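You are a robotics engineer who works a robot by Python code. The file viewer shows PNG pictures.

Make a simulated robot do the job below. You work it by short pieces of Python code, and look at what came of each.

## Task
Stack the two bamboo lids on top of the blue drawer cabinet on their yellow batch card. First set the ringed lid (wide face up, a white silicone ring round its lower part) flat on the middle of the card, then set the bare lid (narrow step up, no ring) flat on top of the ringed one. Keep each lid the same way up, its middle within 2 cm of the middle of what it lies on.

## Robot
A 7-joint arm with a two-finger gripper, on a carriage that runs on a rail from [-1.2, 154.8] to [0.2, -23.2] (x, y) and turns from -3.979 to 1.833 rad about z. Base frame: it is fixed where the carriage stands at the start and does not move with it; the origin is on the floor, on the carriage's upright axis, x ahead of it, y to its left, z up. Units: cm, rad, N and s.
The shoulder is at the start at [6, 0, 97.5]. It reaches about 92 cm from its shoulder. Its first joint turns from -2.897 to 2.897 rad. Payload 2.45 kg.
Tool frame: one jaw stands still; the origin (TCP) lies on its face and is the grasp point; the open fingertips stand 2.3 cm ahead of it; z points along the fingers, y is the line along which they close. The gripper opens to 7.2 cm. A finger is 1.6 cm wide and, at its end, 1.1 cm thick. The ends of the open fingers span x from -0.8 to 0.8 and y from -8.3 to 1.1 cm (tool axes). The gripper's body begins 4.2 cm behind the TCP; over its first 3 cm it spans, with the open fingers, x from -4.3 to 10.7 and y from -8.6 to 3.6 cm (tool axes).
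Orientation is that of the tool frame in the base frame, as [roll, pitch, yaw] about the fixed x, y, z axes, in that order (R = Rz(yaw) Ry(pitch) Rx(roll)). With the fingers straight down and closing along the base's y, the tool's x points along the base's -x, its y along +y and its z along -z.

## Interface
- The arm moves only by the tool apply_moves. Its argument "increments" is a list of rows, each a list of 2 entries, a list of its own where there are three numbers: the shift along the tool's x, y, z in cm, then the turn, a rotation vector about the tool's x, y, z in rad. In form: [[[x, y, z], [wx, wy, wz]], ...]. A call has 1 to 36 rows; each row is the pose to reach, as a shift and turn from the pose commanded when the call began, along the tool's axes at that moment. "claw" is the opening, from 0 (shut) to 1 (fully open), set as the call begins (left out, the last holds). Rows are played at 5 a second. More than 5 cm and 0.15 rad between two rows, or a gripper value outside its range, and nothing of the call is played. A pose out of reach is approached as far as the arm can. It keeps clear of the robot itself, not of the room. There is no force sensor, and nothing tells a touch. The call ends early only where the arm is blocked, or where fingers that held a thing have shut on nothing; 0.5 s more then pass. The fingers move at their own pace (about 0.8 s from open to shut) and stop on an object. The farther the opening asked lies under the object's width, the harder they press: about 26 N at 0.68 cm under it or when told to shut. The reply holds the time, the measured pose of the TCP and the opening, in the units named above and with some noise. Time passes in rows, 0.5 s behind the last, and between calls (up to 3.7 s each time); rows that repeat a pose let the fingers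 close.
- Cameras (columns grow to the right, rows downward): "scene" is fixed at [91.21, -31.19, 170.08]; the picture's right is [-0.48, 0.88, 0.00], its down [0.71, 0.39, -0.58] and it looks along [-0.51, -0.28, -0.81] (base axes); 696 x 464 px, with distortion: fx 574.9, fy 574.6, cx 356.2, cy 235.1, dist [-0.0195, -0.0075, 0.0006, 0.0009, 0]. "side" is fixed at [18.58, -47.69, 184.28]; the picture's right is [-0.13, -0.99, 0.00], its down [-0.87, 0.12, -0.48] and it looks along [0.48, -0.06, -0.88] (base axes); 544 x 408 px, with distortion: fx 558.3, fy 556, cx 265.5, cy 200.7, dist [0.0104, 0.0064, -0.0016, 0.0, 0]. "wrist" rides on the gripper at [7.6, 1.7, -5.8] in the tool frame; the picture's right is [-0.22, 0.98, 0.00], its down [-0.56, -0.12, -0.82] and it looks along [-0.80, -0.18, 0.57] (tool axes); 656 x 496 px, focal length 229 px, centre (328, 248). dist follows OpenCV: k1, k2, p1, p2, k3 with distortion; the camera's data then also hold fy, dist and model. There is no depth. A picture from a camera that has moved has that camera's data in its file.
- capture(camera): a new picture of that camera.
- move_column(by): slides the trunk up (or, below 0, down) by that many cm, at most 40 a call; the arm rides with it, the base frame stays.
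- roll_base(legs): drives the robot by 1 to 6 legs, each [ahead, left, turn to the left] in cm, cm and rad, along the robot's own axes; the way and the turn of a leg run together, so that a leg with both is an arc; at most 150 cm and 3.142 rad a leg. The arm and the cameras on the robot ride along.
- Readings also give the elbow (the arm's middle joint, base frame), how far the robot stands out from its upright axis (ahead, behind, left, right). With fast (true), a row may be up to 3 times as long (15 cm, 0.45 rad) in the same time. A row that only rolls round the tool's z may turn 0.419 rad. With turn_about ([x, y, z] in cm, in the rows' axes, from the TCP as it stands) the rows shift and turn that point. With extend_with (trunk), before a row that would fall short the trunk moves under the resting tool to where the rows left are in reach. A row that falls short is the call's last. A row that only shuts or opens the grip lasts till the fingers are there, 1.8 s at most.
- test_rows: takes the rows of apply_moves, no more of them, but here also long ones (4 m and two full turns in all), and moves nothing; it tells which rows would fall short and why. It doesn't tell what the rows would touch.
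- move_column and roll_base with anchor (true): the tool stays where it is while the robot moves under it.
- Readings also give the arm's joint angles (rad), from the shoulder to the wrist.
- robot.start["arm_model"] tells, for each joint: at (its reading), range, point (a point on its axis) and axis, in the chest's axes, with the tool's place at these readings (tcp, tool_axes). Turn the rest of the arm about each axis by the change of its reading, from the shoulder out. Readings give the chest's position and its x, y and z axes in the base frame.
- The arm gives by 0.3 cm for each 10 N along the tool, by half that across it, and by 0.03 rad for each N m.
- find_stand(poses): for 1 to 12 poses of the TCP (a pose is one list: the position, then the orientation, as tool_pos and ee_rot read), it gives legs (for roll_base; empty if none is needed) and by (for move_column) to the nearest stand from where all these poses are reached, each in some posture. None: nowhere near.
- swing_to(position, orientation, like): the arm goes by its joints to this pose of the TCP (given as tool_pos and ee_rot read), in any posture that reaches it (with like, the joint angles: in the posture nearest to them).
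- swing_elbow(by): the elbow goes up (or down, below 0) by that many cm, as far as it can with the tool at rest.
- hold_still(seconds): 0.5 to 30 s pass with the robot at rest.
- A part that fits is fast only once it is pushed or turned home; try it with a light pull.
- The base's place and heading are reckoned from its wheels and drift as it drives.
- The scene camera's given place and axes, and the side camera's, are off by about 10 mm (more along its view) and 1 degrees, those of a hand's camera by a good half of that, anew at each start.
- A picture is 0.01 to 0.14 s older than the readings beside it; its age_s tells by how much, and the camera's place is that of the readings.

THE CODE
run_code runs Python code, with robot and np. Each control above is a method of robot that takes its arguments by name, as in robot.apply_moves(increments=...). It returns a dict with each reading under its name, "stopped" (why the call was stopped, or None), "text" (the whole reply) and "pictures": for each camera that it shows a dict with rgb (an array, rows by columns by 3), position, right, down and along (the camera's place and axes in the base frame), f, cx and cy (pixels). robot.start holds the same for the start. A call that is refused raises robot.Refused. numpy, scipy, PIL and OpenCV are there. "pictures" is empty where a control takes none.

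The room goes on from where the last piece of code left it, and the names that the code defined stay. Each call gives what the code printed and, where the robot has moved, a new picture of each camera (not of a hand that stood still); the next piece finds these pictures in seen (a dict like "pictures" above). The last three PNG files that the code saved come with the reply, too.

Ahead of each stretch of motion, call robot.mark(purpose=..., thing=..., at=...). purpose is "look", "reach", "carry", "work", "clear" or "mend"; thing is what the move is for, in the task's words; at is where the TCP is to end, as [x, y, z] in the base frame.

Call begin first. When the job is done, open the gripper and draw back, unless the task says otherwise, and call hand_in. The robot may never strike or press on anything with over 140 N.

Request:
begin()

```text
The code runs in /workdir/runs/start0.
time: 0.0
tool_pos: [7.79, -41.03, 111.52]
ee_rot: [3.141, -0.002, -3.141]
width: 7.21
joint angles: [1.555, 0.136, 0.031, 1.784, -0.421, 1.449, -1.939]
elbow: [6.19, -9.26, 137.25]
trunk travel left (down, up): [-45.8, 13.2]
robot x, y, heading: [-0.09, 0.42, -0.002]
stands out: [21.9, 22.8, 175.9, 49.6]
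chest position: [0.03, -0.04, 97.42]
chest axes: [[1.0, 0.0, 0.0], [0.0, 1.0, 0.0], [0.0, 0.0, 1.0]]
at 0 s; pictures: scene, wrist, side
```

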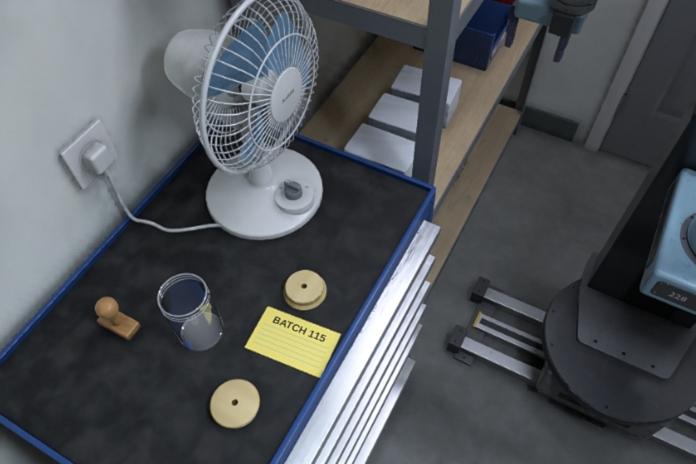

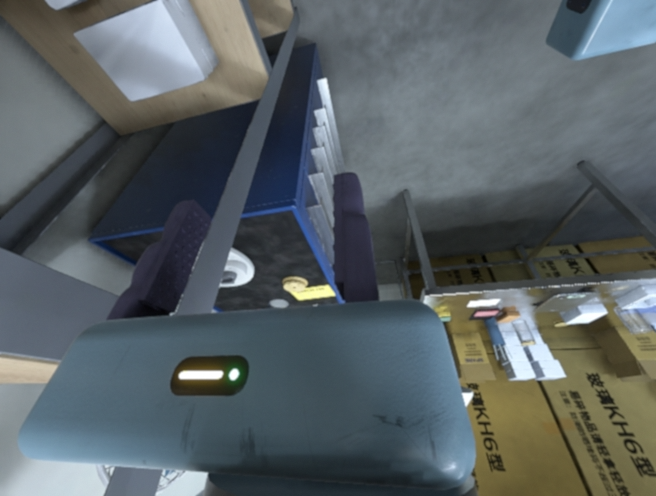

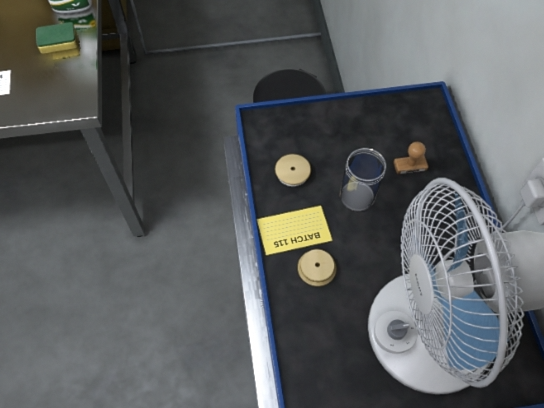

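```python
from PIL import Image
import cv2, json
S=robot.start
for k,v in S.items():
    if k!='pictures': print(k, v)
for c,p in S['pictures'].items():
    print(c, {k:v for k,v in p.items() if k!='rgb'})
def crop(p,box,s,name):
    im=Image.fromarray(p['rgb']).crop(box)
    im=im.resize((im.width*s,im.height*s),Image.BICUBIC); im.save(name)
crop(S['pictures']['scene'],(140,250,360,450),5,'a.png')
crop(S['pictures']['side'],(230,130,400,310),6,'b.png')
```

```text
stopped None
text time: 0.0
tool_pos: [7.79, -41.03, 111.52]
ee_rot: [3.141, -0.002, -3.141]
width: 7.21
joint angles: [1.555, 0.136, 0.031, 1.784, -0.421, 1.449, -1.939]
elbow: [6.19, -9.26, 137.25]
trunk travel left (down, up): [-45.8, 13.2]
robot x, y, heading: [-0.09, 0.42, -0.002]
stands out: [21.9, 22.8, 175.9, 49.6]
chest position: [0.03, -0.04, 97.42]
chest axes: [[1.0, 0.0, 0.0], [0.0, 1.0, 0.0], [0.0, 0.0, 1.0]]
time 0.0
tool_pos [7.79, -41.03, 111.52]
ee_rot [3.141, -0.002, -3.141]
width 7.21
joint angles [1.555, 0.136, 0.031, 1.784, -0.421, 1.449, -1.939]
elbow [6.19, -9.26, 137.25]
trunk travel left (down, up) [-45.8, 13.2]
robot x, y, heading [-0.09, 0.42, -0.002]
stands out [21.9, 22.8, 175.9, 49.6]
chest position [0.03, -0.04, 97.42]
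chest axes [[1.0, 0.0, 0.0], [0.0, 1.0, 0.0], [0.0, 0.0, 1.0]]
arm_model {'at': [1.55561, 0.13614, 0.03211, 1.78373, -0.4208, 1.44793, -1.93836], 'range': [[-2.86234, 2.86234], [-1.46608, 2.05949], [-2.56563, 2.56563], [0.03491, 2.56563], [-2.86234, 2.86234], [-2.86234, 2.86234], [-3.00197, 3.00197]], 'point': [[6.0, 0.0, -16.84], [6.0, 0.0, 0.0], [6.02, -1.65, 12.06], [6.26, -9.29, 39.69], [6.78, -20.34, 39.74], [7.79, -41.02, 32.21], [7.79, -41.02, 25.21]], 'axis': [[0.0, 0.0, -1.0], [0.9999, 0.0151, 0.0], [0.0021, -0.1356, 0.9908], [0.9989, 0.0469, 0.0044], [0.0456, -0.9386, -0.342], [0.8081, -0.3115, -0.5], [0.0002, -0.0001, -1.0]], 'slides': [False, False, False, False, False, False, False], 'tcp': [7.79, -41.03, 14.05], 'tool_axes': [[-1.0, 0.0004, -0.0002], [0.0004, 1.0, -0.0001], [0.0002, -0.0001, -1.0]]}
scene {'position': array([ 91.21, -31.19, 170.08]), 'right': array([-0.4812,  0.8766,  0.    ]), 'down': array([ 0.7136,  0.3918, -0.5807]), 'along': array([-0.5091, -0.2795, -0.8141]), 'f': 574.9, 'cx': 356.2, 'cy': 235.1, 'fy': 574.6, 'dist': array([-0.0195, -0.0075,  0.0006,  0.0009,  0.    ]), 'model': 'radial', 'age_s': 0.057}
wrist {'position': array([ 1.1000e-01, -3.9340e+01,  1.1716e+02]), 'right': array([ 2.172e-01,  9.762e-01, -5.000e-04]), 'down': array([ 0.5603, -0.1242,  0.819 ]), 'along': array([ 0.7994, -0.1781, -0.5738]), 'f': 229.4, 'cx': 328.0, 'cy': 248.0, 'age_s': 0.056}
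side {'position': array([ 18.58, -47.69, 184.28]), 'right': array([-0.1322, -0.9912,  0.    ]), 'down': array([-0.869 ,  0.1159, -0.481 ]), 'along': array([ 0.4768, -0.0636, -0.8767]), 'f': 558.3, 'cx': 265.5, 'cy': 200.7, 'fy': 556.0, 'dist': array([ 0.0104,  0.0064, -0.0016,  0.    ,  0.    ]), 'model': 'radial', 'age_s': 0.049}
at 0 s; pictures: a.png, b.png
```

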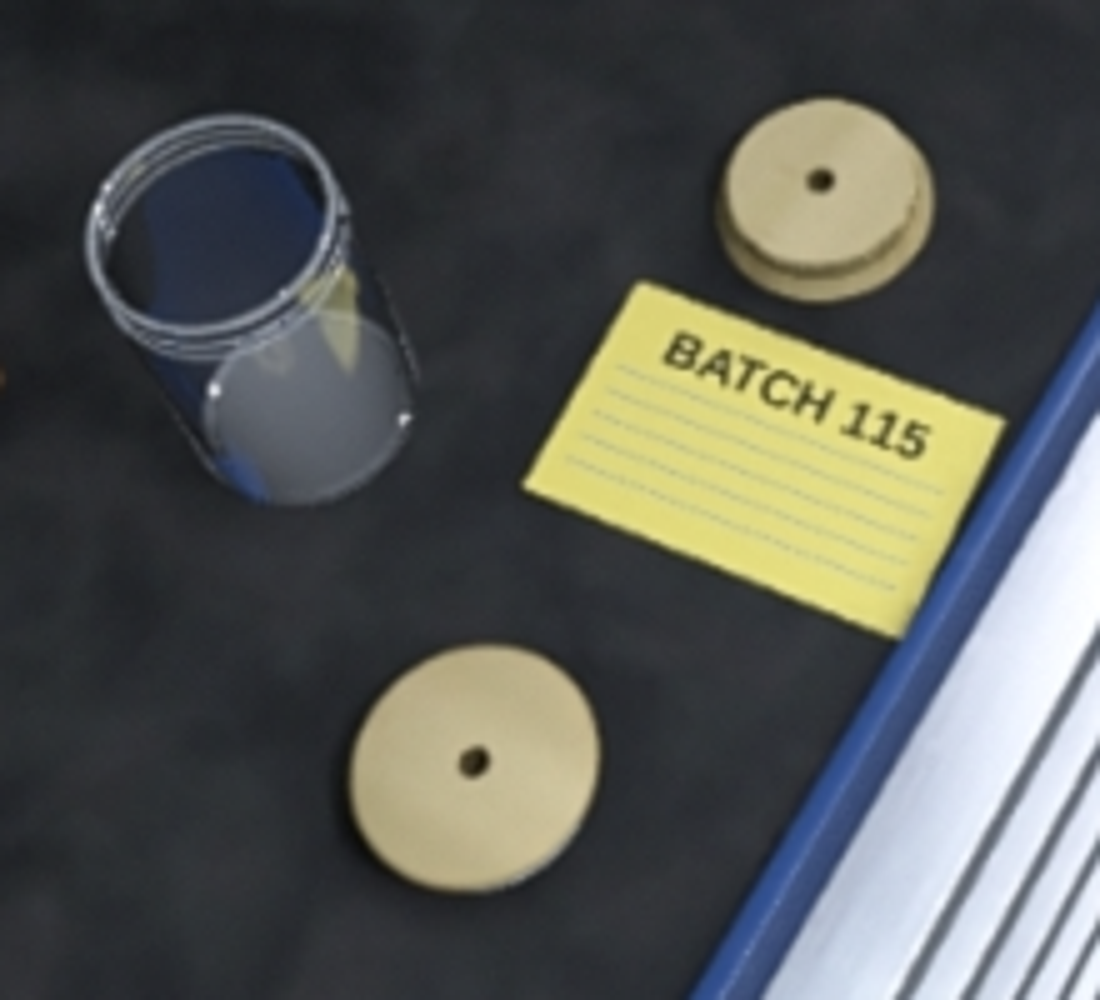

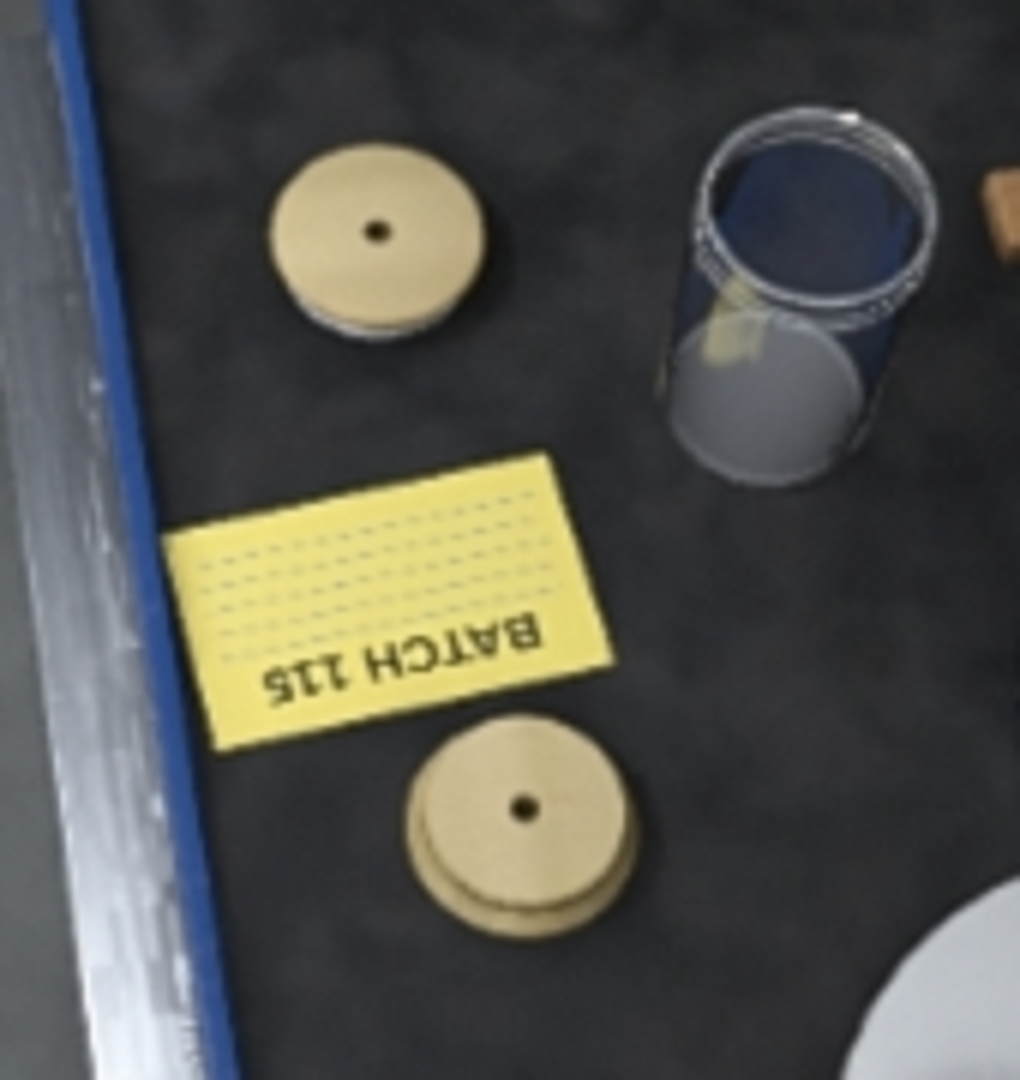

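```python
from scipy.spatial.transform import Rotation as Rot
def Kof(p): return np.array([[p['f'],0,p['cx']],[0,p.get('fy',p['f']),p['cy']],[0,0,1.]])
def Rof(p): return np.array([p['right'],p['down'],p['along']],float)
def ray(p,uv):
    d=np.array(p['dist'],float) if 'dist' in p else np.zeros(5)
    n=cv2.undistortPoints(np.array([[uv]],float),Kof(p),d)[0,0]
    v=Rof(p).T@np.array([n[0],n[1],1]); return np.array(p['position'],float),v/np.linalg.norm(v)
def proj(p,X):
    X=np.atleast_2d(np.array(X,float))
    d=np.array(p['dist'],float) if 'dist' in p else np.zeros(5)
    c=(X-np.array(p['position']))@Rof(p).T
    return cv2.projectPoints(c,np.zeros(3),np.zeros(3),Kof(p),d)[0][:,0]
def tri(*obs):
    A=np.zeros((3,3));b=np.zeros(3);rs=[]
    for p,uv in obs:
        o,v=ray(p,uv);M=np.eye(3)-np.outer(v,v);A+=M;b+=M@o;rs.append((o,M))
    X=np.linalg.solve(A,b)
    return X,[np.linalg.norm(M@(X-o)) for o,M in rs]
def onz(p,uv,z):
    o,v=ray(p,uv);return o+v*(z-o[2])/v[2]
sc=S['pictures']['scene'];sd=S['pictures']['side'];wr=S['pictures']['wrist']
A_=lambda x,y:(140+x/5-.5,250+y/5-.5)
B_=lambda x,y:(230+x/6-.5,130+y/6-.5)
pts={'ring':(A_(474,762),B_(376,231)),'bare':(A_(820,180),B_(524,807)),
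'c1':(A_(640,281),B_(617,664)),'c2':(A_(1006,420),B_(217,751)),'c3':(A_(900,640),B_(163,537)),'c4':(A_(523,486),B_(546,452)),
'jartop':(A_(213,225),B_(817,205)),'jarbot':(A_(310,405),B_(767,397)),
'stamp':((106,307),(417,150)),'knob':((292,189),(397,329))}
for k,(a,b) in pts.items():
    X,e=tri((sc,a),(sd,b));print(k,X.round(2),np.round(e,2))
crop(sc,(0,0,696,464),2,'a.png');crop(sd,(0,0,544,408),2,'b.png');crop(wr,(0,0,656,496),2,'c.png')
```

```text
ring [ 75.4  -59.98  91.43] [0.62 0.62]
bare [ 54.78 -61.26  91.61] [0.53 0.53]
c1 [ 59.8  -65.14  89.71] [0.63 0.63]
c2 [ 58.5  -52.5   89.91] [0.59 0.59]
c3 [ 66.07 -51.77  89.77] [0.61 0.61]
c4 [ 67.39 -64.28  89.82] [0.64 0.64]
jartop [ 68.52 -71.61 101.23] [0.57 0.57]
jarbot [ 68.36 -71.64  89.87] [0.69 0.69]
stamp [ 73.71 -83.63  95.38] [0.63 0.63]
knob [ 40.74 -71.88  94.48] [0.38 0.38]
at 0 s; pictures: a.png, b.png, c.png
```

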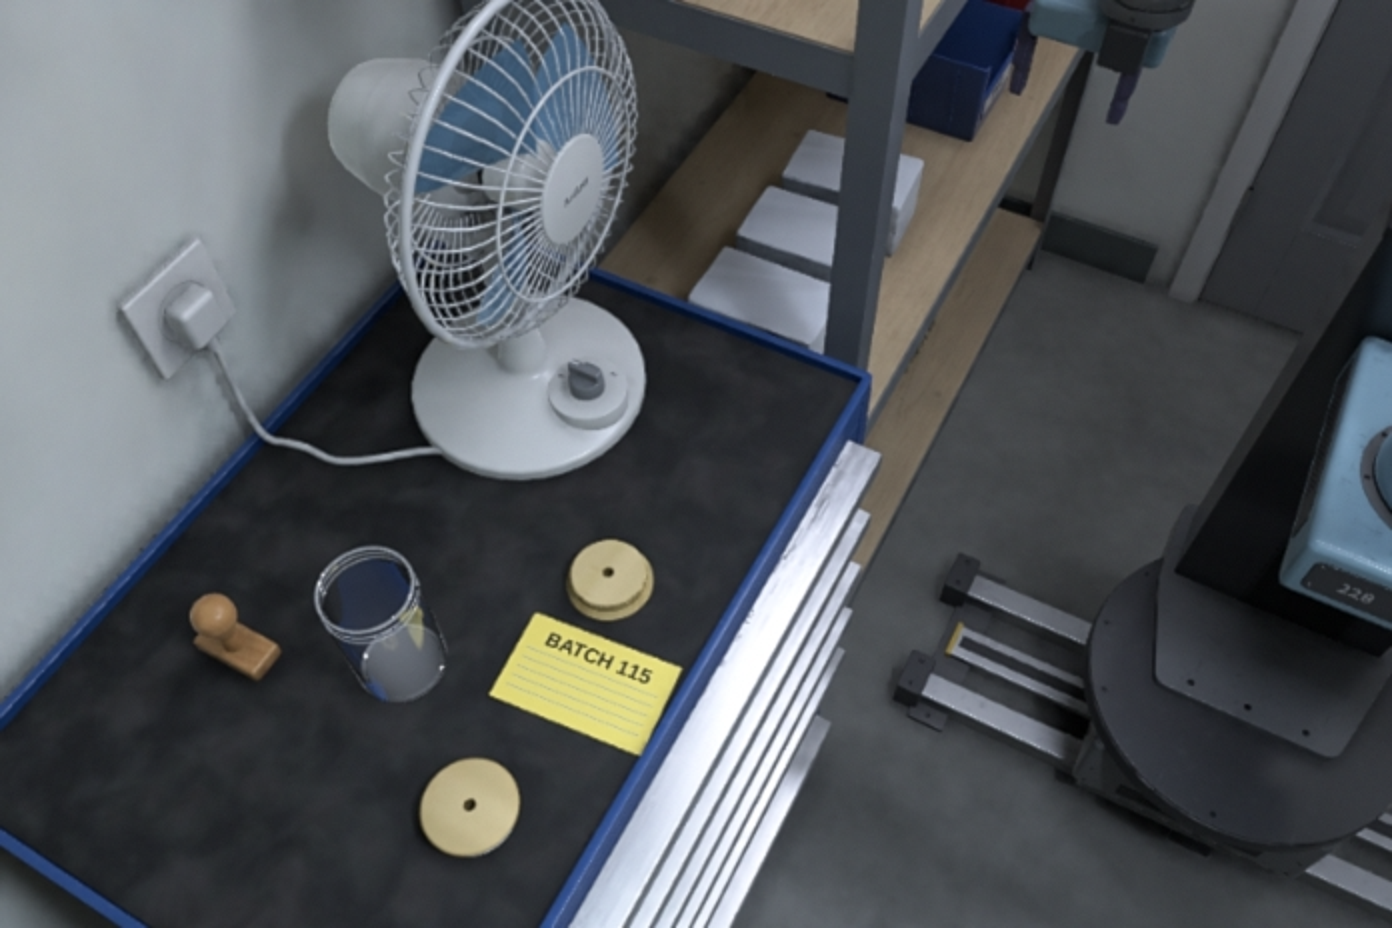

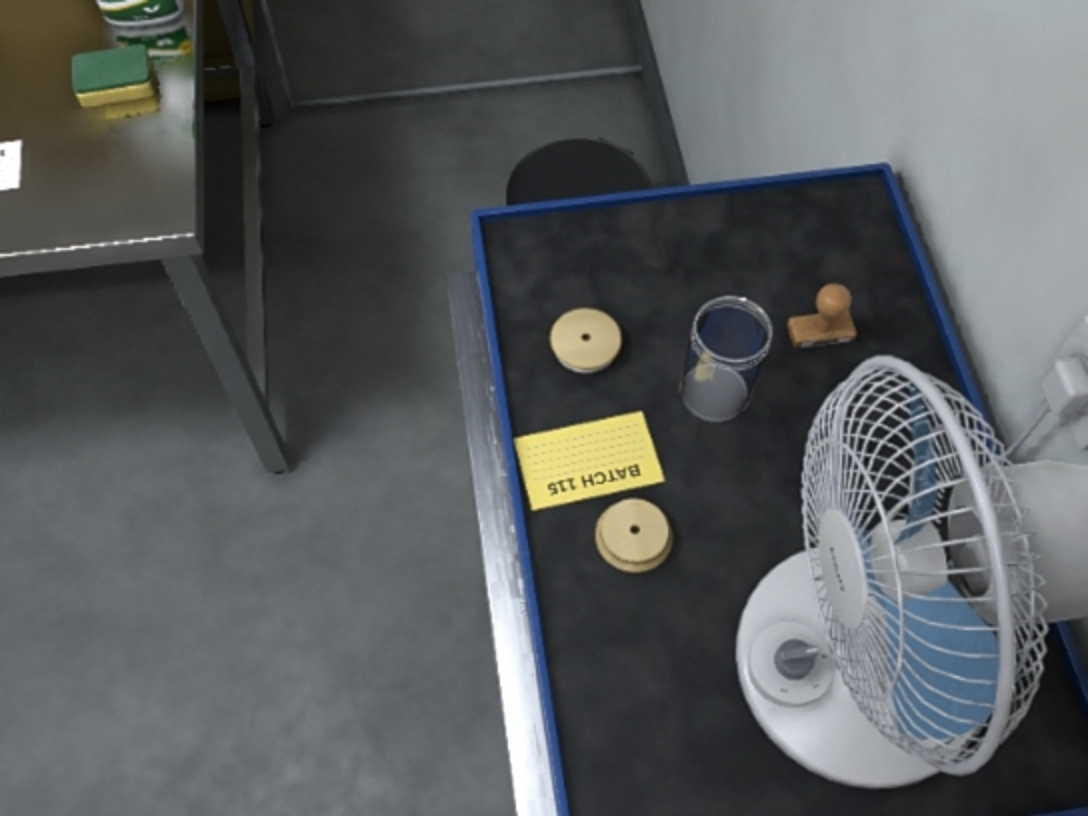

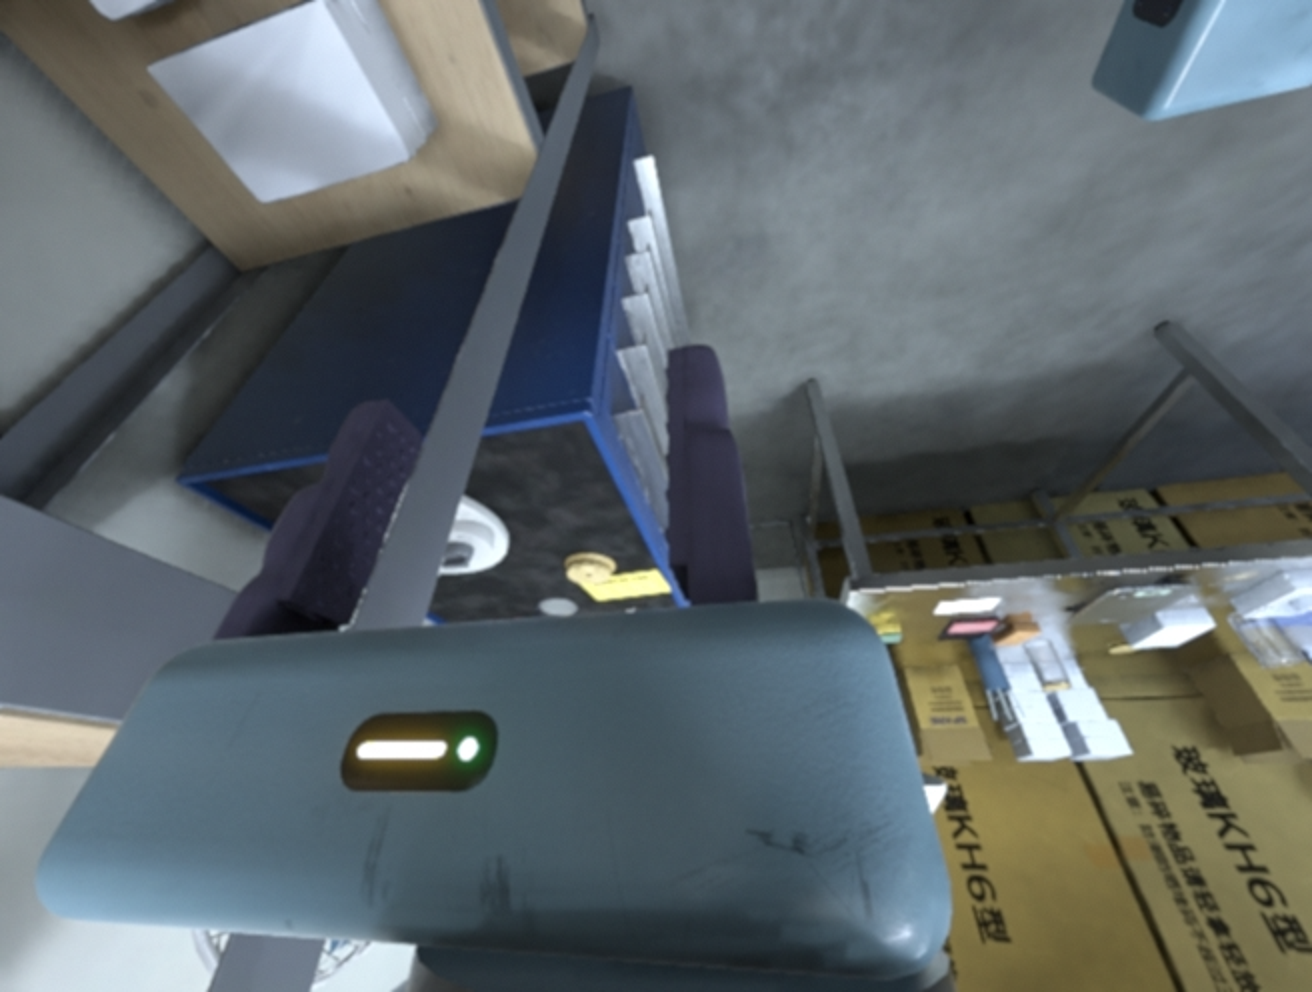

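```python
from scipy.optimize import least_squares
from scipy.ndimage import map_coordinates
def avgcap(cam,n=8):
    ps=[robot.capture(camera=cam)['pictures'][cam] for _ in range(n)]
    p=dict(ps[-1]); p['img']=np.mean([q['rgb'].astype(float) for q in ps],0); p['rgb']=p['img'].round().astype(np.uint8)
    for k in ['position','right','down','along']: p[k]=np.mean([q[k] for q in ps],0)
    return p
r=robot.capture(camera='scene'); print({k:v for k,v in r.items() if k!='pictures'})
sc0=avgcap('scene',6);sd0=avgcap('side',6);wr0=avgcap('wrist',6)
print('hub',tri((sc,(287,94)),(sd,(421,283))))
for nm,uv in {'corner near':(434,187),'corner back':(298,135)}.items(): print(nm,onz(sc,uv,90.8))
print('cab corner',tri((sc,(434,187)),(wr,(295,207))))
print('far corners',onz(sd,(236,105),90.8),onz(sd,(444,82),90.8))
crop(sc0,(195,365,275,445),12,'a.png');crop(sd0,(263,140,323,200),16,'b.png');crop(sd0,(287,238,347,298),16,'c.png')
```

```text
{'stopped': None, 'text': 'taken', 'taken': ''}
hub (array([ 40.79207612, -70.42202744, 116.12418512]), [np.float64(0.43737635856835755), np.float64(0.43737635856834917)])
corner near [ 25.54583221 -51.24810164  90.8       ]
corner back [ 26.16773602 -79.76416263  90.8       ]
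cab corner (array([ 25.20949292, -50.92723157,  90.20365658]), [np.float64(0.4601089931102544), np.float64(0.4601089931102551)])
far corners [ 93.12484112 -51.36298869  90.8       ] [ 93.36683423 -96.51122721  90.8       ]
at 0 s; pictures: a.png, b.png, c.png
```

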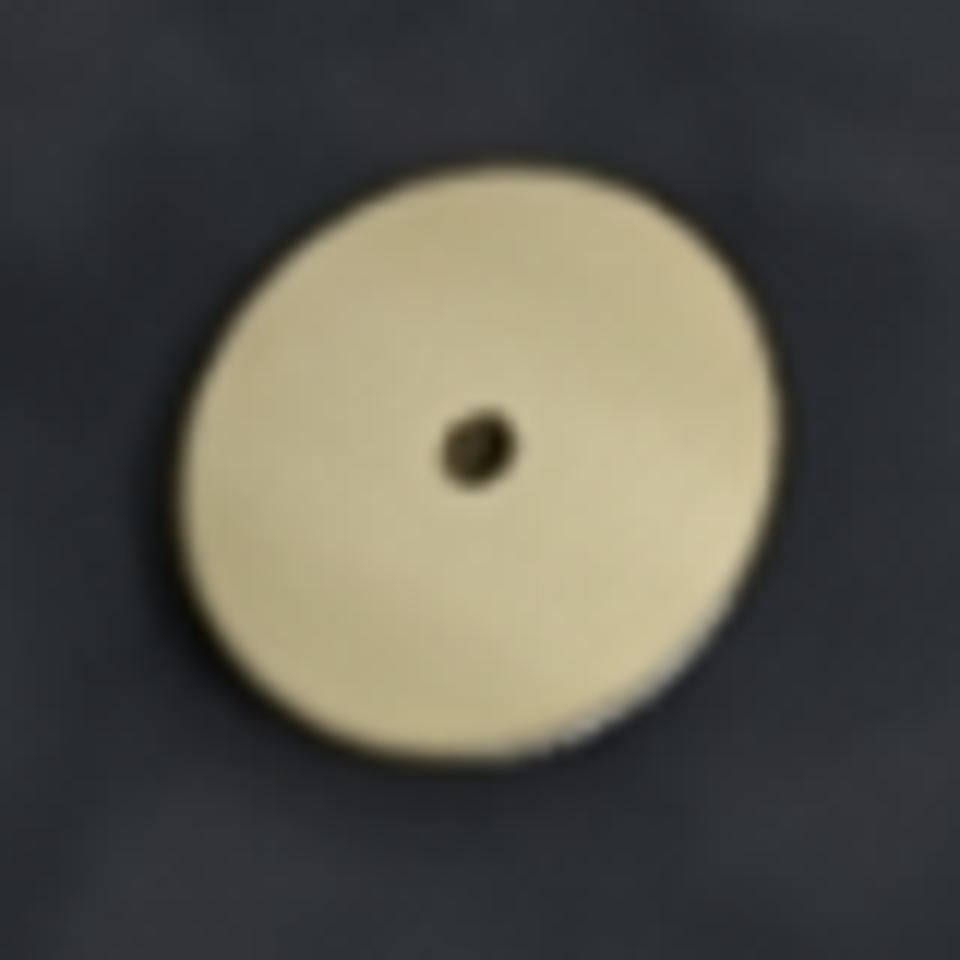

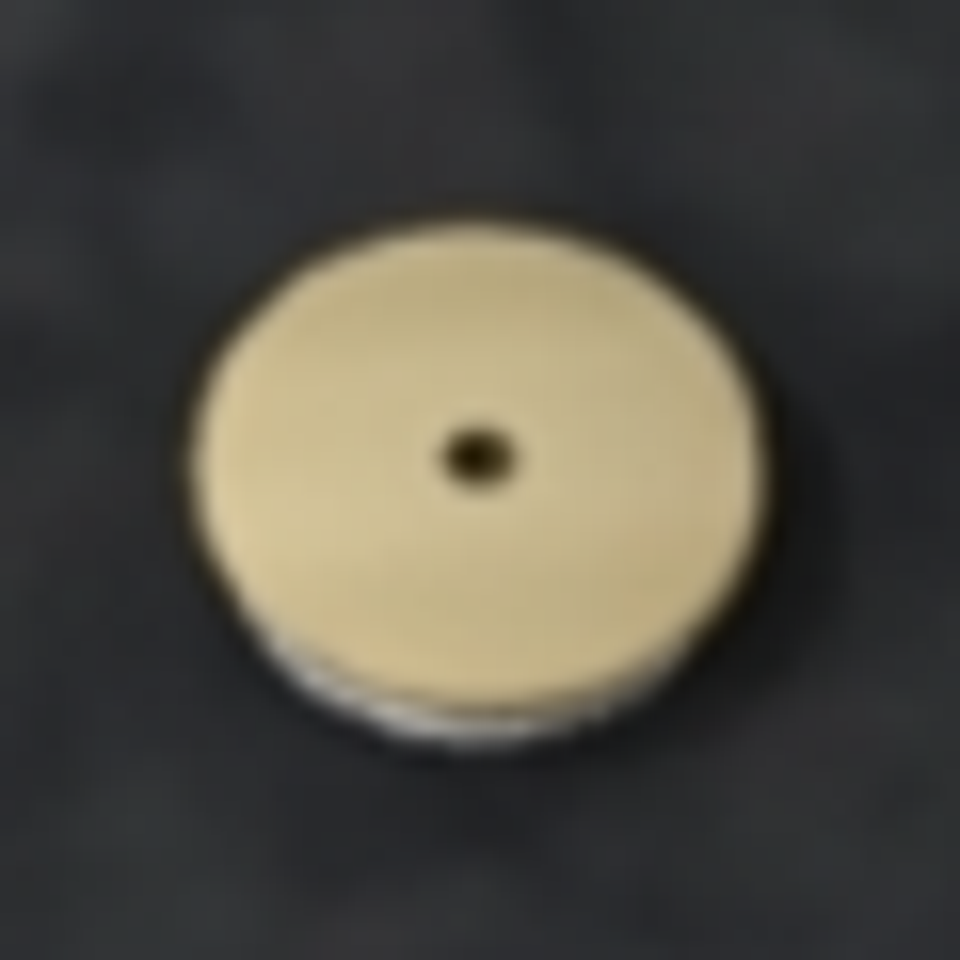

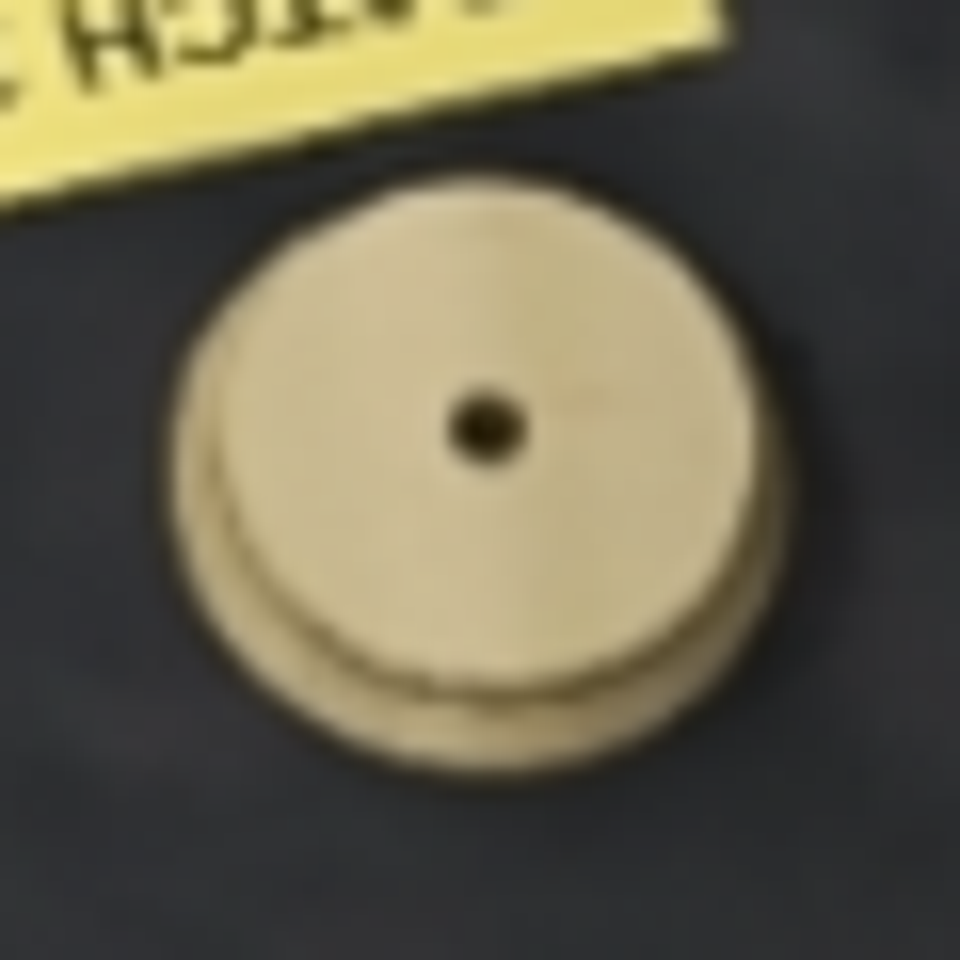

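```python
AM=S['arm_model'];q0=np.array(AM['at']);rng=np.array(AM['range']);PT=np.array(AM['point']);AX=np.array(AM['axis']);AX/=np.linalg.norm(AX,axis=1)[:,None]
T0=np.array(AM['tcp']);R0=np.array(AM['tool_axes']).T
def fk(q,chest=(0,0,97.45),hd=0):
    R=Rot.from_euler('z',hd).as_matrix();t=np.array(chest,float);P=[]
    for i in range(7):
        P.append(R@PT[i]+t)
        Ri=Rot.from_rotvec(AX[i]*(q[i]-q0[i])).as_matrix()
        t=t+R@(PT[i]-Ri@PT[i]);R=R@Ri
    return R@T0+t,R@R0,np.array(P)
def ik(p,R,qi,chest=(0,0,97.45),hd=0):
    def f(q):
        a,b,_=fk(q,chest,hd)
        return np.r_[a-p,30*Rot.from_matrix(b@R.T).as_rotvec(),0.05*(q-qi),0.05*q[2]]
    s=least_squares(f,np.clip(qi,rng[:,0]+1e-3,rng[:,1]-1e-3),bounds=(rng[:,0],rng[:,1]))
    return s.x,np.linalg.norm(s.fun[:6])
def ori(az,tilt=0):
    # az: azimuth (deg) of tool x; tilt>0: fingertips swing toward tool +x (camera side rises)
    a=np.radians(az);x=np.array([np.cos(a),np.sin(a),0]);z=np.array([0,0,-1.]);y=np.cross(z,x)
    return np.c_[x,y,z]@Rot.from_euler('y',np.radians(tilt)).as_matrix()
eul=lambda R:Rot.from_matrix(R).as_euler('xyz')
L1=np.array([75.4,-60,91.5]);L2=np.array([54.8,-61.3,91.6]);C=np.array([62.95,-58.4,89.8])
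for az,t in [(-26,25),(-26,35),(154,-15),(154,-25),(64,0),(-116,0),(154,0)]:
    R=ori(az,t);p=L1+[0,0,-.3]-R@np.array([0,-3.6,1.4])
    fs=robot.find_stand(poses=[list(p)+list(eul(R))])
    print(az,t,p.round(1),fs['text'])
    for cz in (97.5,107):
      for qi in ([0,1,0,.8,-.4,1.4,-2.9],[0,1,0,.8,-.4,1.4,0],[0,1,0,.8,-.4,1.4,2.8],[0,1,0,.8,-2.6,-1.4,0]):
        q,e=ik(p,R,np.array(qi),(0.2,-23.2,cz),-0.45);print('   ',cz,q.round(2),round(e,2))
```

```text
-26 25 [ 73.3 -63.   92.5] legs: [[0.17, -22.97, 0.0], [0.0, 0.0, -0.524]]
by: 10.0
    97.5 [ 0.42  1.22  1.13  0.91 -1.57  1.22 -3.  ] 1.51
    97.5 [-0.07  1.08 -0.38  0.78  0.17  1.05  2.61] 0.0
    97.5 [ 0.07  1.06  0.04  0.78 -0.29  1.01  2.83] 0.0
    97.5 [ 0.02  1.06 -0.11  0.78 -2.71 -1.01  0.15] 0.0
    107 [ 0.38  1.34  1.03  0.87 -1.51  1.09 -3.  ] 0.02
    107 [-0.09  1.19 -0.42  0.86  0.35  0.86  2.58] 0.0
    107 [ 0.08  1.16  0.06  0.86 -0.25  0.79  2.9 ] 0.0
    107 [ 0.01  1.16 -0.13  0.86 -2.73 -0.8   0.05] 0.0
-26 35 [ 73.1 -62.9  92.3] legs: [[0.17, -22.97, 0.0]]
by: 10.0
    97.5 [ 0.28  1.01  0.5   1.04 -0.83  0.69 -3.  ] 0.0
    97.5 [-0.14  1.01 -0.47  1.04  0.53  0.71  2.48] 0.0
    97.5 [ 0.09  0.97  0.07  1.04 -0.2   0.61  2.95] 0.0
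    97.5 [ 0.    0.97 -0.13  1.04 -2.73 -0.62 -0.05] 0.0
    107 [ 0.19  1.1   0.28  1.08 -0.59  0.45 -3.  ] 0.0
    107 [-0.14  1.13 -0.44  1.08  0.74  0.54  2.37] 0.0
    107 [ 0.09  1.09  0.07  1.08 -0.15  0.42  3.  ] 0.0
    107 [ 0.01  1.09 -0.11  1.08 -2.73 -0.43 -0.17] 0.0
154 -15 [ 76.7 -56.6  92.6] legs: None
by: None
    97.5 [-0.06  1.31 -0.17  0.21 -0.32  1.62 -0.46] 0.37
    97.5 [-0.05  1.31 -0.05  0.21 -0.45  1.62 -0.44] 0.37
    97.5 [-0.51  1.57 -1.87  1.84  0.64  2.86  3.  ] 35.99
    97.5 [-0.04  1.31  0.06  0.21 -2.73 -1.62 -2.6 ] 0.37
    107 [-0.09  1.33 -0.22  0.47 -0.14  1.29 -0.37] 0.0
    107 [-0.04  1.32  0.04  0.47 -0.41  1.29 -0.3 ] 0.0
    107 [-0.5   1.66 -1.74  1.86  0.77  2.86  3.  ] 36.13
    107 [-0.04  1.51 -0.01  0.03 -2.68 -1.6  -2.62] 0.26
154 -25 [ 76.4 -56.5  92.5] legs: [[0.17, -22.97, 0.0], [0.0, 0.0, -0.524]]
by: 10.0
    97.5 [-0.17  1.08 -0.37  0.78  0.11  1.04 -0.39] 0.0
    97.5 [-0.02  1.06  0.07  0.78 -0.37  1.01 -0.17] 0.0
    97.5 [-0.51  1.54 -1.77  1.91  0.81  2.86  3.  ] 34.9
    97.5 [-0.05  1.39  0.02  0.03 -2.72 -1.57 -2.63] 2.28
    107 [-0.2   1.19 -0.41  0.86  0.29  0.84 -0.41] 0.0
    107 [-0.02  1.16  0.08  0.86 -0.35  0.8  -0.08] 0.0
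    107 [ 0.31  1.14  0.49  1.2   2.86 -0.29  3.  ] 12.86
    107 [-0.05  1.52  0.01  0.03 -2.77 -1.42 -2.68] 3.09
64 0 [ 78.6 -61.6  92.6] legs: None
by: None
    97.5 [-0.07  1.35 -0.95  0.21 -1.61 -1.86 -1.08] 7.72
    97.5 [-0.03  1.32 -0.43  0.21 -0.14  1.81  0.96] 7.72
    97.5 [-0.02  1.31 -0.22  0.21 -0.34  1.79  0.98] 7.72
    97.5 [-0.02  1.32 -0.29  0.21 -2.29 -1.8  -1.04] 7.72
    107 [-0.07  1.47 -0.96  0.21 -1.65 -1.72 -1.14] 6.86
    107 [-0.04  1.44 -0.55  0.21  0.05  1.68  1.  ] 6.86
    107 [-0.01  1.43 -0.2   0.21 -0.3   1.66  1.05] 6.86
    107 [-0.02  1.44 -0.31  0.21 -2.33 -1.66 -1.11] 6.86
-116 0 [ 72.2 -58.4  92.6] legs: None
by: None
    97.5 [-0.02  1.3  -0.24  0.21 -0.41  1.96 -2.24] 1.62
    97.5 [-0.01  1.3  -0.14  0.21 -0.51  1.96 -2.23] 1.62
    97.5 [-0.22  1.65 -2.42  0.81  1.    2.86  3.  ] 5.27
    97.5 [-0.03  1.3  -0.37  0.21 -2.14 -1.97  2.17] 1.62
    107 [-0.01  1.43 -0.17  0.21 -0.4   1.8  -2.16] 0.69
    107 [ 0.    1.43 -0.04  0.21 -0.52  1.8  -2.14] 0.69
    107 [-0.22  1.84 -2.51  0.93  1.16  2.86  3.  ] 6.14
    107 [-0.01  1.43 -0.21  0.21 -2.37 -1.8   2.11] 0.69
154 0 [ 77.  -56.8  92.6] legs: None
by: None
    97.5 [-0.1   1.32 -0.65  0.21  0.03  1.9  -0.64] 4.74
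    97.5 [-0.07  1.31 -0.28  0.21 -0.33  1.88 -0.59] 4.74
    97.5 [-0.5   1.62 -2.    1.7   0.39  2.86  3.  ] 37.24
    97.5 [-0.05  1.31 -0.1   0.21 -2.45 -1.87 -2.51] 4.74
    107 [-0.09  1.44 -0.59  0.21  0.05  1.75 -0.56] 3.84
    107 [-0.07  1.43 -0.26  0.21 -0.27  1.73 -0.52] 3.84
    107 [-0.5   1.7  -1.88  1.74  0.52  2.86  3.  ] 37.61
    107 [-0.05  1.43 -0.1   0.21 -2.51 -1.73 -2.58] 3.85
at 0 s; pictures: scene, wrist, side
```

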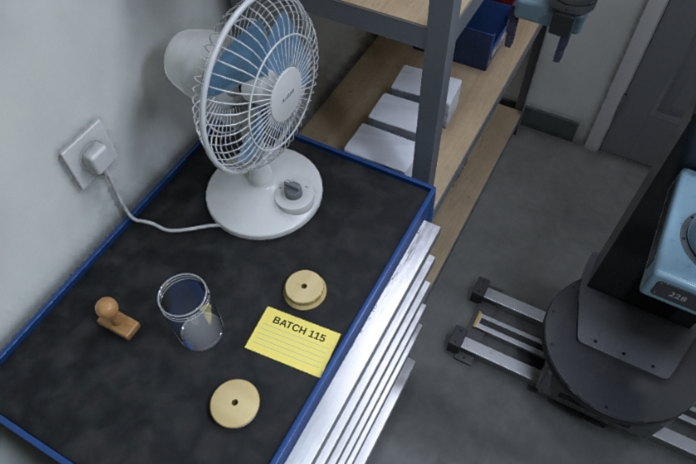

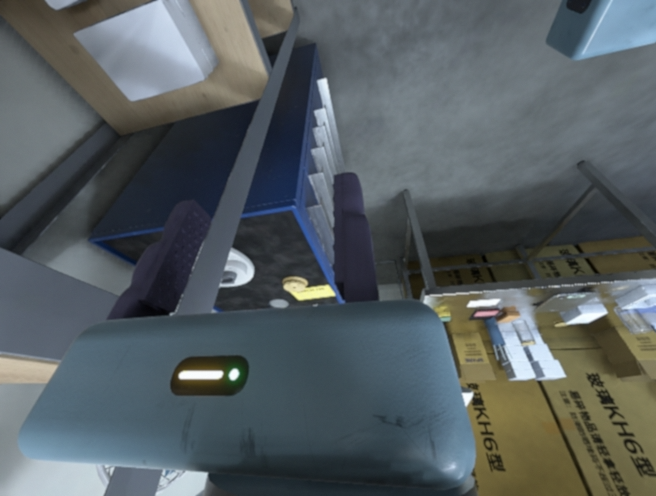

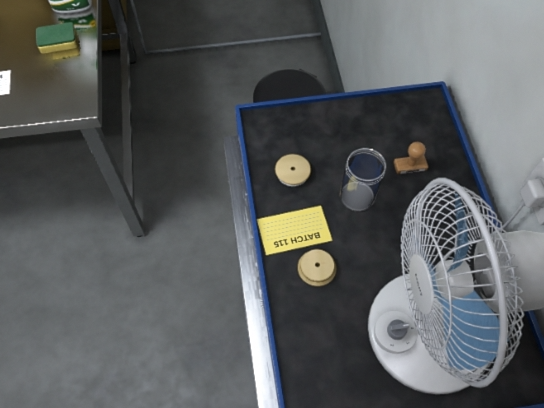

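```python
# post edges as vertical lines: intersect the horizontal bearings of two cameras
def bearing(p,uv):
    o,v=ray(p,uv);return o[:2],v[:2]/np.linalg.norm(v[:2])
for nm,uv in {'sc left':(421,85),'sc mid':(446,70),'sc right':(452,70)}.items():
    o,v=bearing(sc,uv);print(nm,[(o+v*(x-o[0])/v[0]).round(1) for x in (16,20,24)])
for nm,uv in {'wr left':(180,305),'wr right':(213,305)}.items():
    o,v=bearing(wr,uv);print(nm,[(o+v*(x-o[0])/v[0]).round(1) for x in (16,20,24)])
from scipy.spatial.transform import Slerp
from scipy.special import comb
def pose(r): return np.array(r['tool_pos'],float),Rot.from_euler('xyz',r['ee_rot']).as_matrix()
def bez(cp,t):
    cp=np.array(cp,float);n=len(cp)-1
    return sum(comb(n,i)*((1-t)**(n-i)*t**i)[:,None]*cp[i] for i in range(n+1))
def mkrows(p0,Ra,cps,Rb,n,r0=0.,r1=1.,ease=None):
    P=bez([p0]+list(cps),np.linspace(0,1,600));s=np.r_[0,np.cumsum(np.linalg.norm(np.diff(P,axis=0),axis=1))];s/=s[-1]
    u=np.arange(1,n+1)/n;u=ease(u) if ease else (1-np.cos(np.pi*u))/2
    Q=np.c_[[np.interp(u,s,P[:,i]) for i in range(3)]].T
    w=Rot.from_matrix(Ra.T@Rb).as_rotvec();k=np.clip((u-r0)/(r1-r0),0,1)
    rows=[[(Ra.T@(q-p0)).tolist(),(w*kk).tolist()] for q,kk in zip(Q,k)]
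    print('max step',np.linalg.norm(np.diff(np.r_[[p0],Q],axis=0),axis=1).max().round(2),(np.diff(np.r_[0,k]).max()*np.linalg.norm(w)).round(3))
    return rows,Q
p0,Ra=pose(S);RG=ori(152,-20)
rows,Q=mkrows(p0,Ra,[(20,-31,111),(45,-28.5,106),(67.6,-28.5,102.5)],RG,22,0.1,1)
print(Q.round(1));print(robot.test_rows(increments=rows)['text'])
```

```text
sc left [array([ 16. , -59.6]), array([ 20. , -58.1]), array([ 24. , -56.6])]
sc mid [array([ 16. , -55.5]), array([ 20. , -54.2]), array([ 24. , -52.9])]
sc right [array([ 16. , -54.5]), array([ 20. , -53.2]), array([ 24., -52.])]
wr left [array([ 16., -56.]), array([ 20. , -60.2]), array([ 24. , -64.4])]
wr right [array([ 16. , -52.7]), array([ 20. , -56.1]), array([ 24. , -59.4])]
max step 4.47 0.047
[[  8.  -40.8 111.5]
 [  8.8 -40.2 111.5]
 [ 10.1 -39.3 111.4]
 [ 11.9 -38.2 111.2]
 [ 14.2 -36.9 111. ]
 [ 17.1 -35.6 110.6]
 [ 20.4 -34.4 110.2]
 [ 24.1 -33.2 109.7]
 [ 28.2 -32.2 109. ]
 [ 32.4 -31.3 108.4]
 [ 36.7 -30.5 107.6]
 [ 41.1 -29.9 106.9]
 [ 45.4 -29.5 106.2]
 [ 49.5 -29.1 105.5]
 [ 53.4 -28.9 104.8]
 [ 56.9 -28.7 104.2]
 [ 60.  -28.6 103.7]
 [ 62.7 -28.5 103.3]
 [ 64.8 -28.5 102.9]
 [ 66.3 -28.5 102.7]
 [ 67.3 -28.5 102.5]
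 [ 67.6 -28.5 102.5]]
every row is in reach
at 0 s; pictures: scene, wrist, side
```

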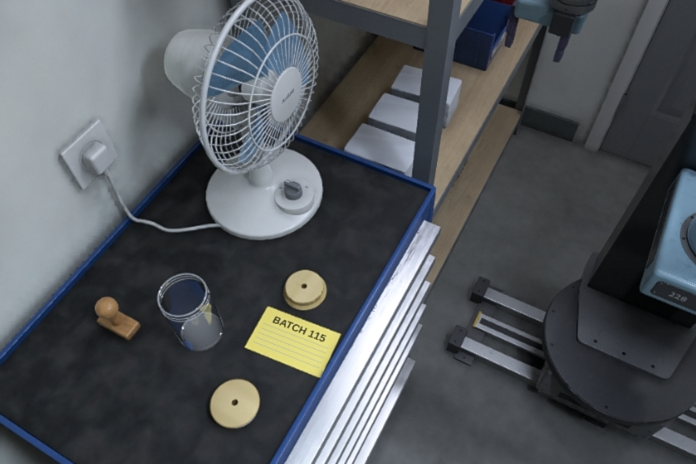

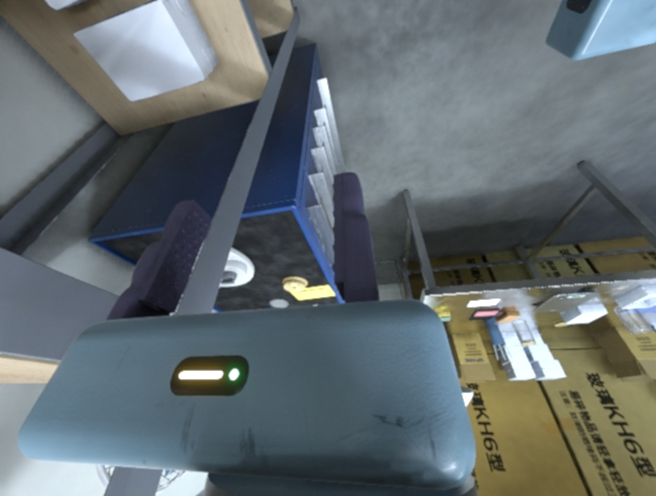

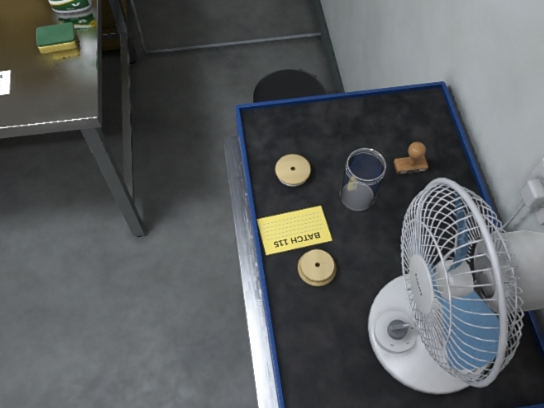

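```python
robot.mark(purpose='reach',thing='ringed lid',at=[76.6,-56.6,92.5])
r1=robot.apply_moves(increments=rows,claw=1.0);print(r1['text'])
V1={c:avgcap(c,4) for c in ('scene','side','wrist')}
```

```text
time: 4.8
tool_pos: [67.52, -28.42, 102.79]
ee_rot: [-3.141, 0.348, 2.653]
width: 7.21
joint angles: [0.534, 0.726, 0.209, 1.147, -0.508, 1.1, -0.117]
elbow: [32.01, -14.5, 125.23]
joints allow a turn about the tool's z of: [4.538, -3.142]
trunk travel left (down, up): [-45.8, 13.2]
robot x, y, heading: [-0.09, 0.42, -0.002]
stands out: [70.5, 22.8, 175.9, 44.3]
chest position: [0.03, -0.03, 97.4]
chest axes: [[1.0, 0.0, 0.0], [0.0, 1.0, -0.0001], [0.0, 0.0001, 1.0]]
at 5 s; pictures: scene, wrist, side
```

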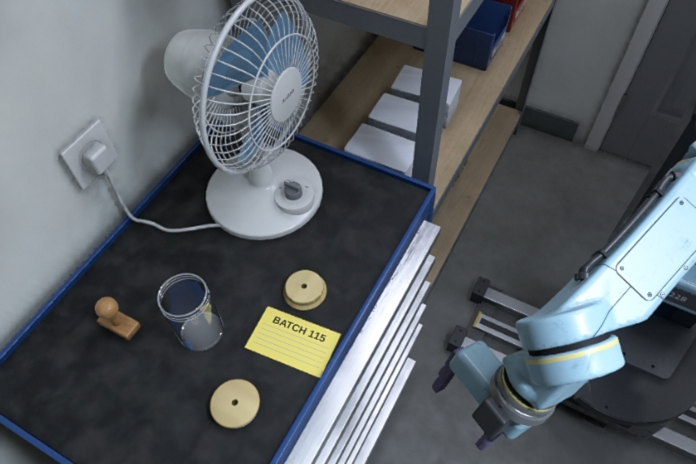

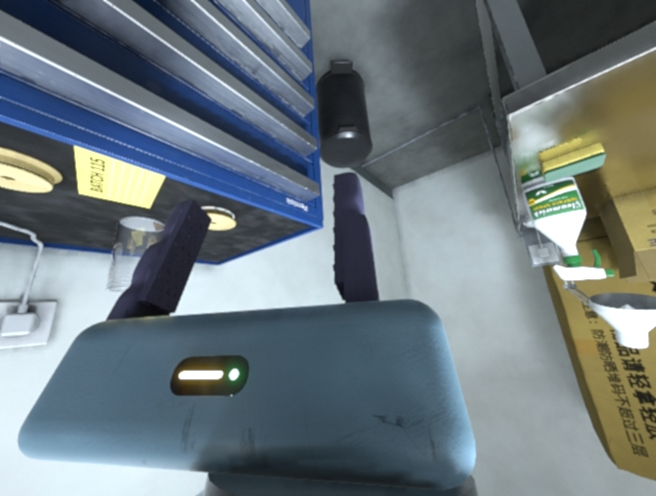

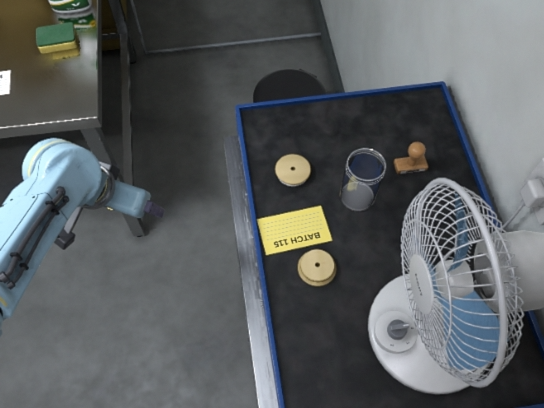

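```python
r2=robot.roll_base(legs=[[0.17,-22.97,0.0]]);print(r2['text'])
V2={c:avgcap(c,4) for c in ('scene','side','wrist')}
p0,Ra=pose(r2)
G=L1+[0,0,-.3]-RG@np.array([0,-3.6,1.4]);print(G)
rows,Q=mkrows(p0,Ra,[G],RG,8)
print(robot.test_rows(increments=rows)['text'])
crop(V2['wrist'],(100,0,500,320),3,'a.png')
```

```text
time: 6.8
tool_pos: [67.57, -51.42, 102.73]
ee_rot: [-3.139, 0.348, 2.653]
width: 7.21
joint angles: [0.536, 0.724, 0.209, 1.15, -0.506, 1.096, -0.115]
elbow: [32.32, -37.54, 125.4]
trunk travel left (down, up): [-45.8, 13.2]
robot x, y, heading: [0.11, -22.76, -0.001]
stands out: [70.5, 22.8, 198.8, 36.5]
chest position: [0.16, -22.91, 97.45]
chest axes: [[1.0, -0.003, 0.0001], [0.003, 1.0, -0.0001], [-0.0001, 0.0001, 1.0]]
[ 76.66731742 -56.59659244  92.51556967]
max step 2.8 0.001
every row is in reach
at 7 s; pictures: scene, wrist, side, a.png
```

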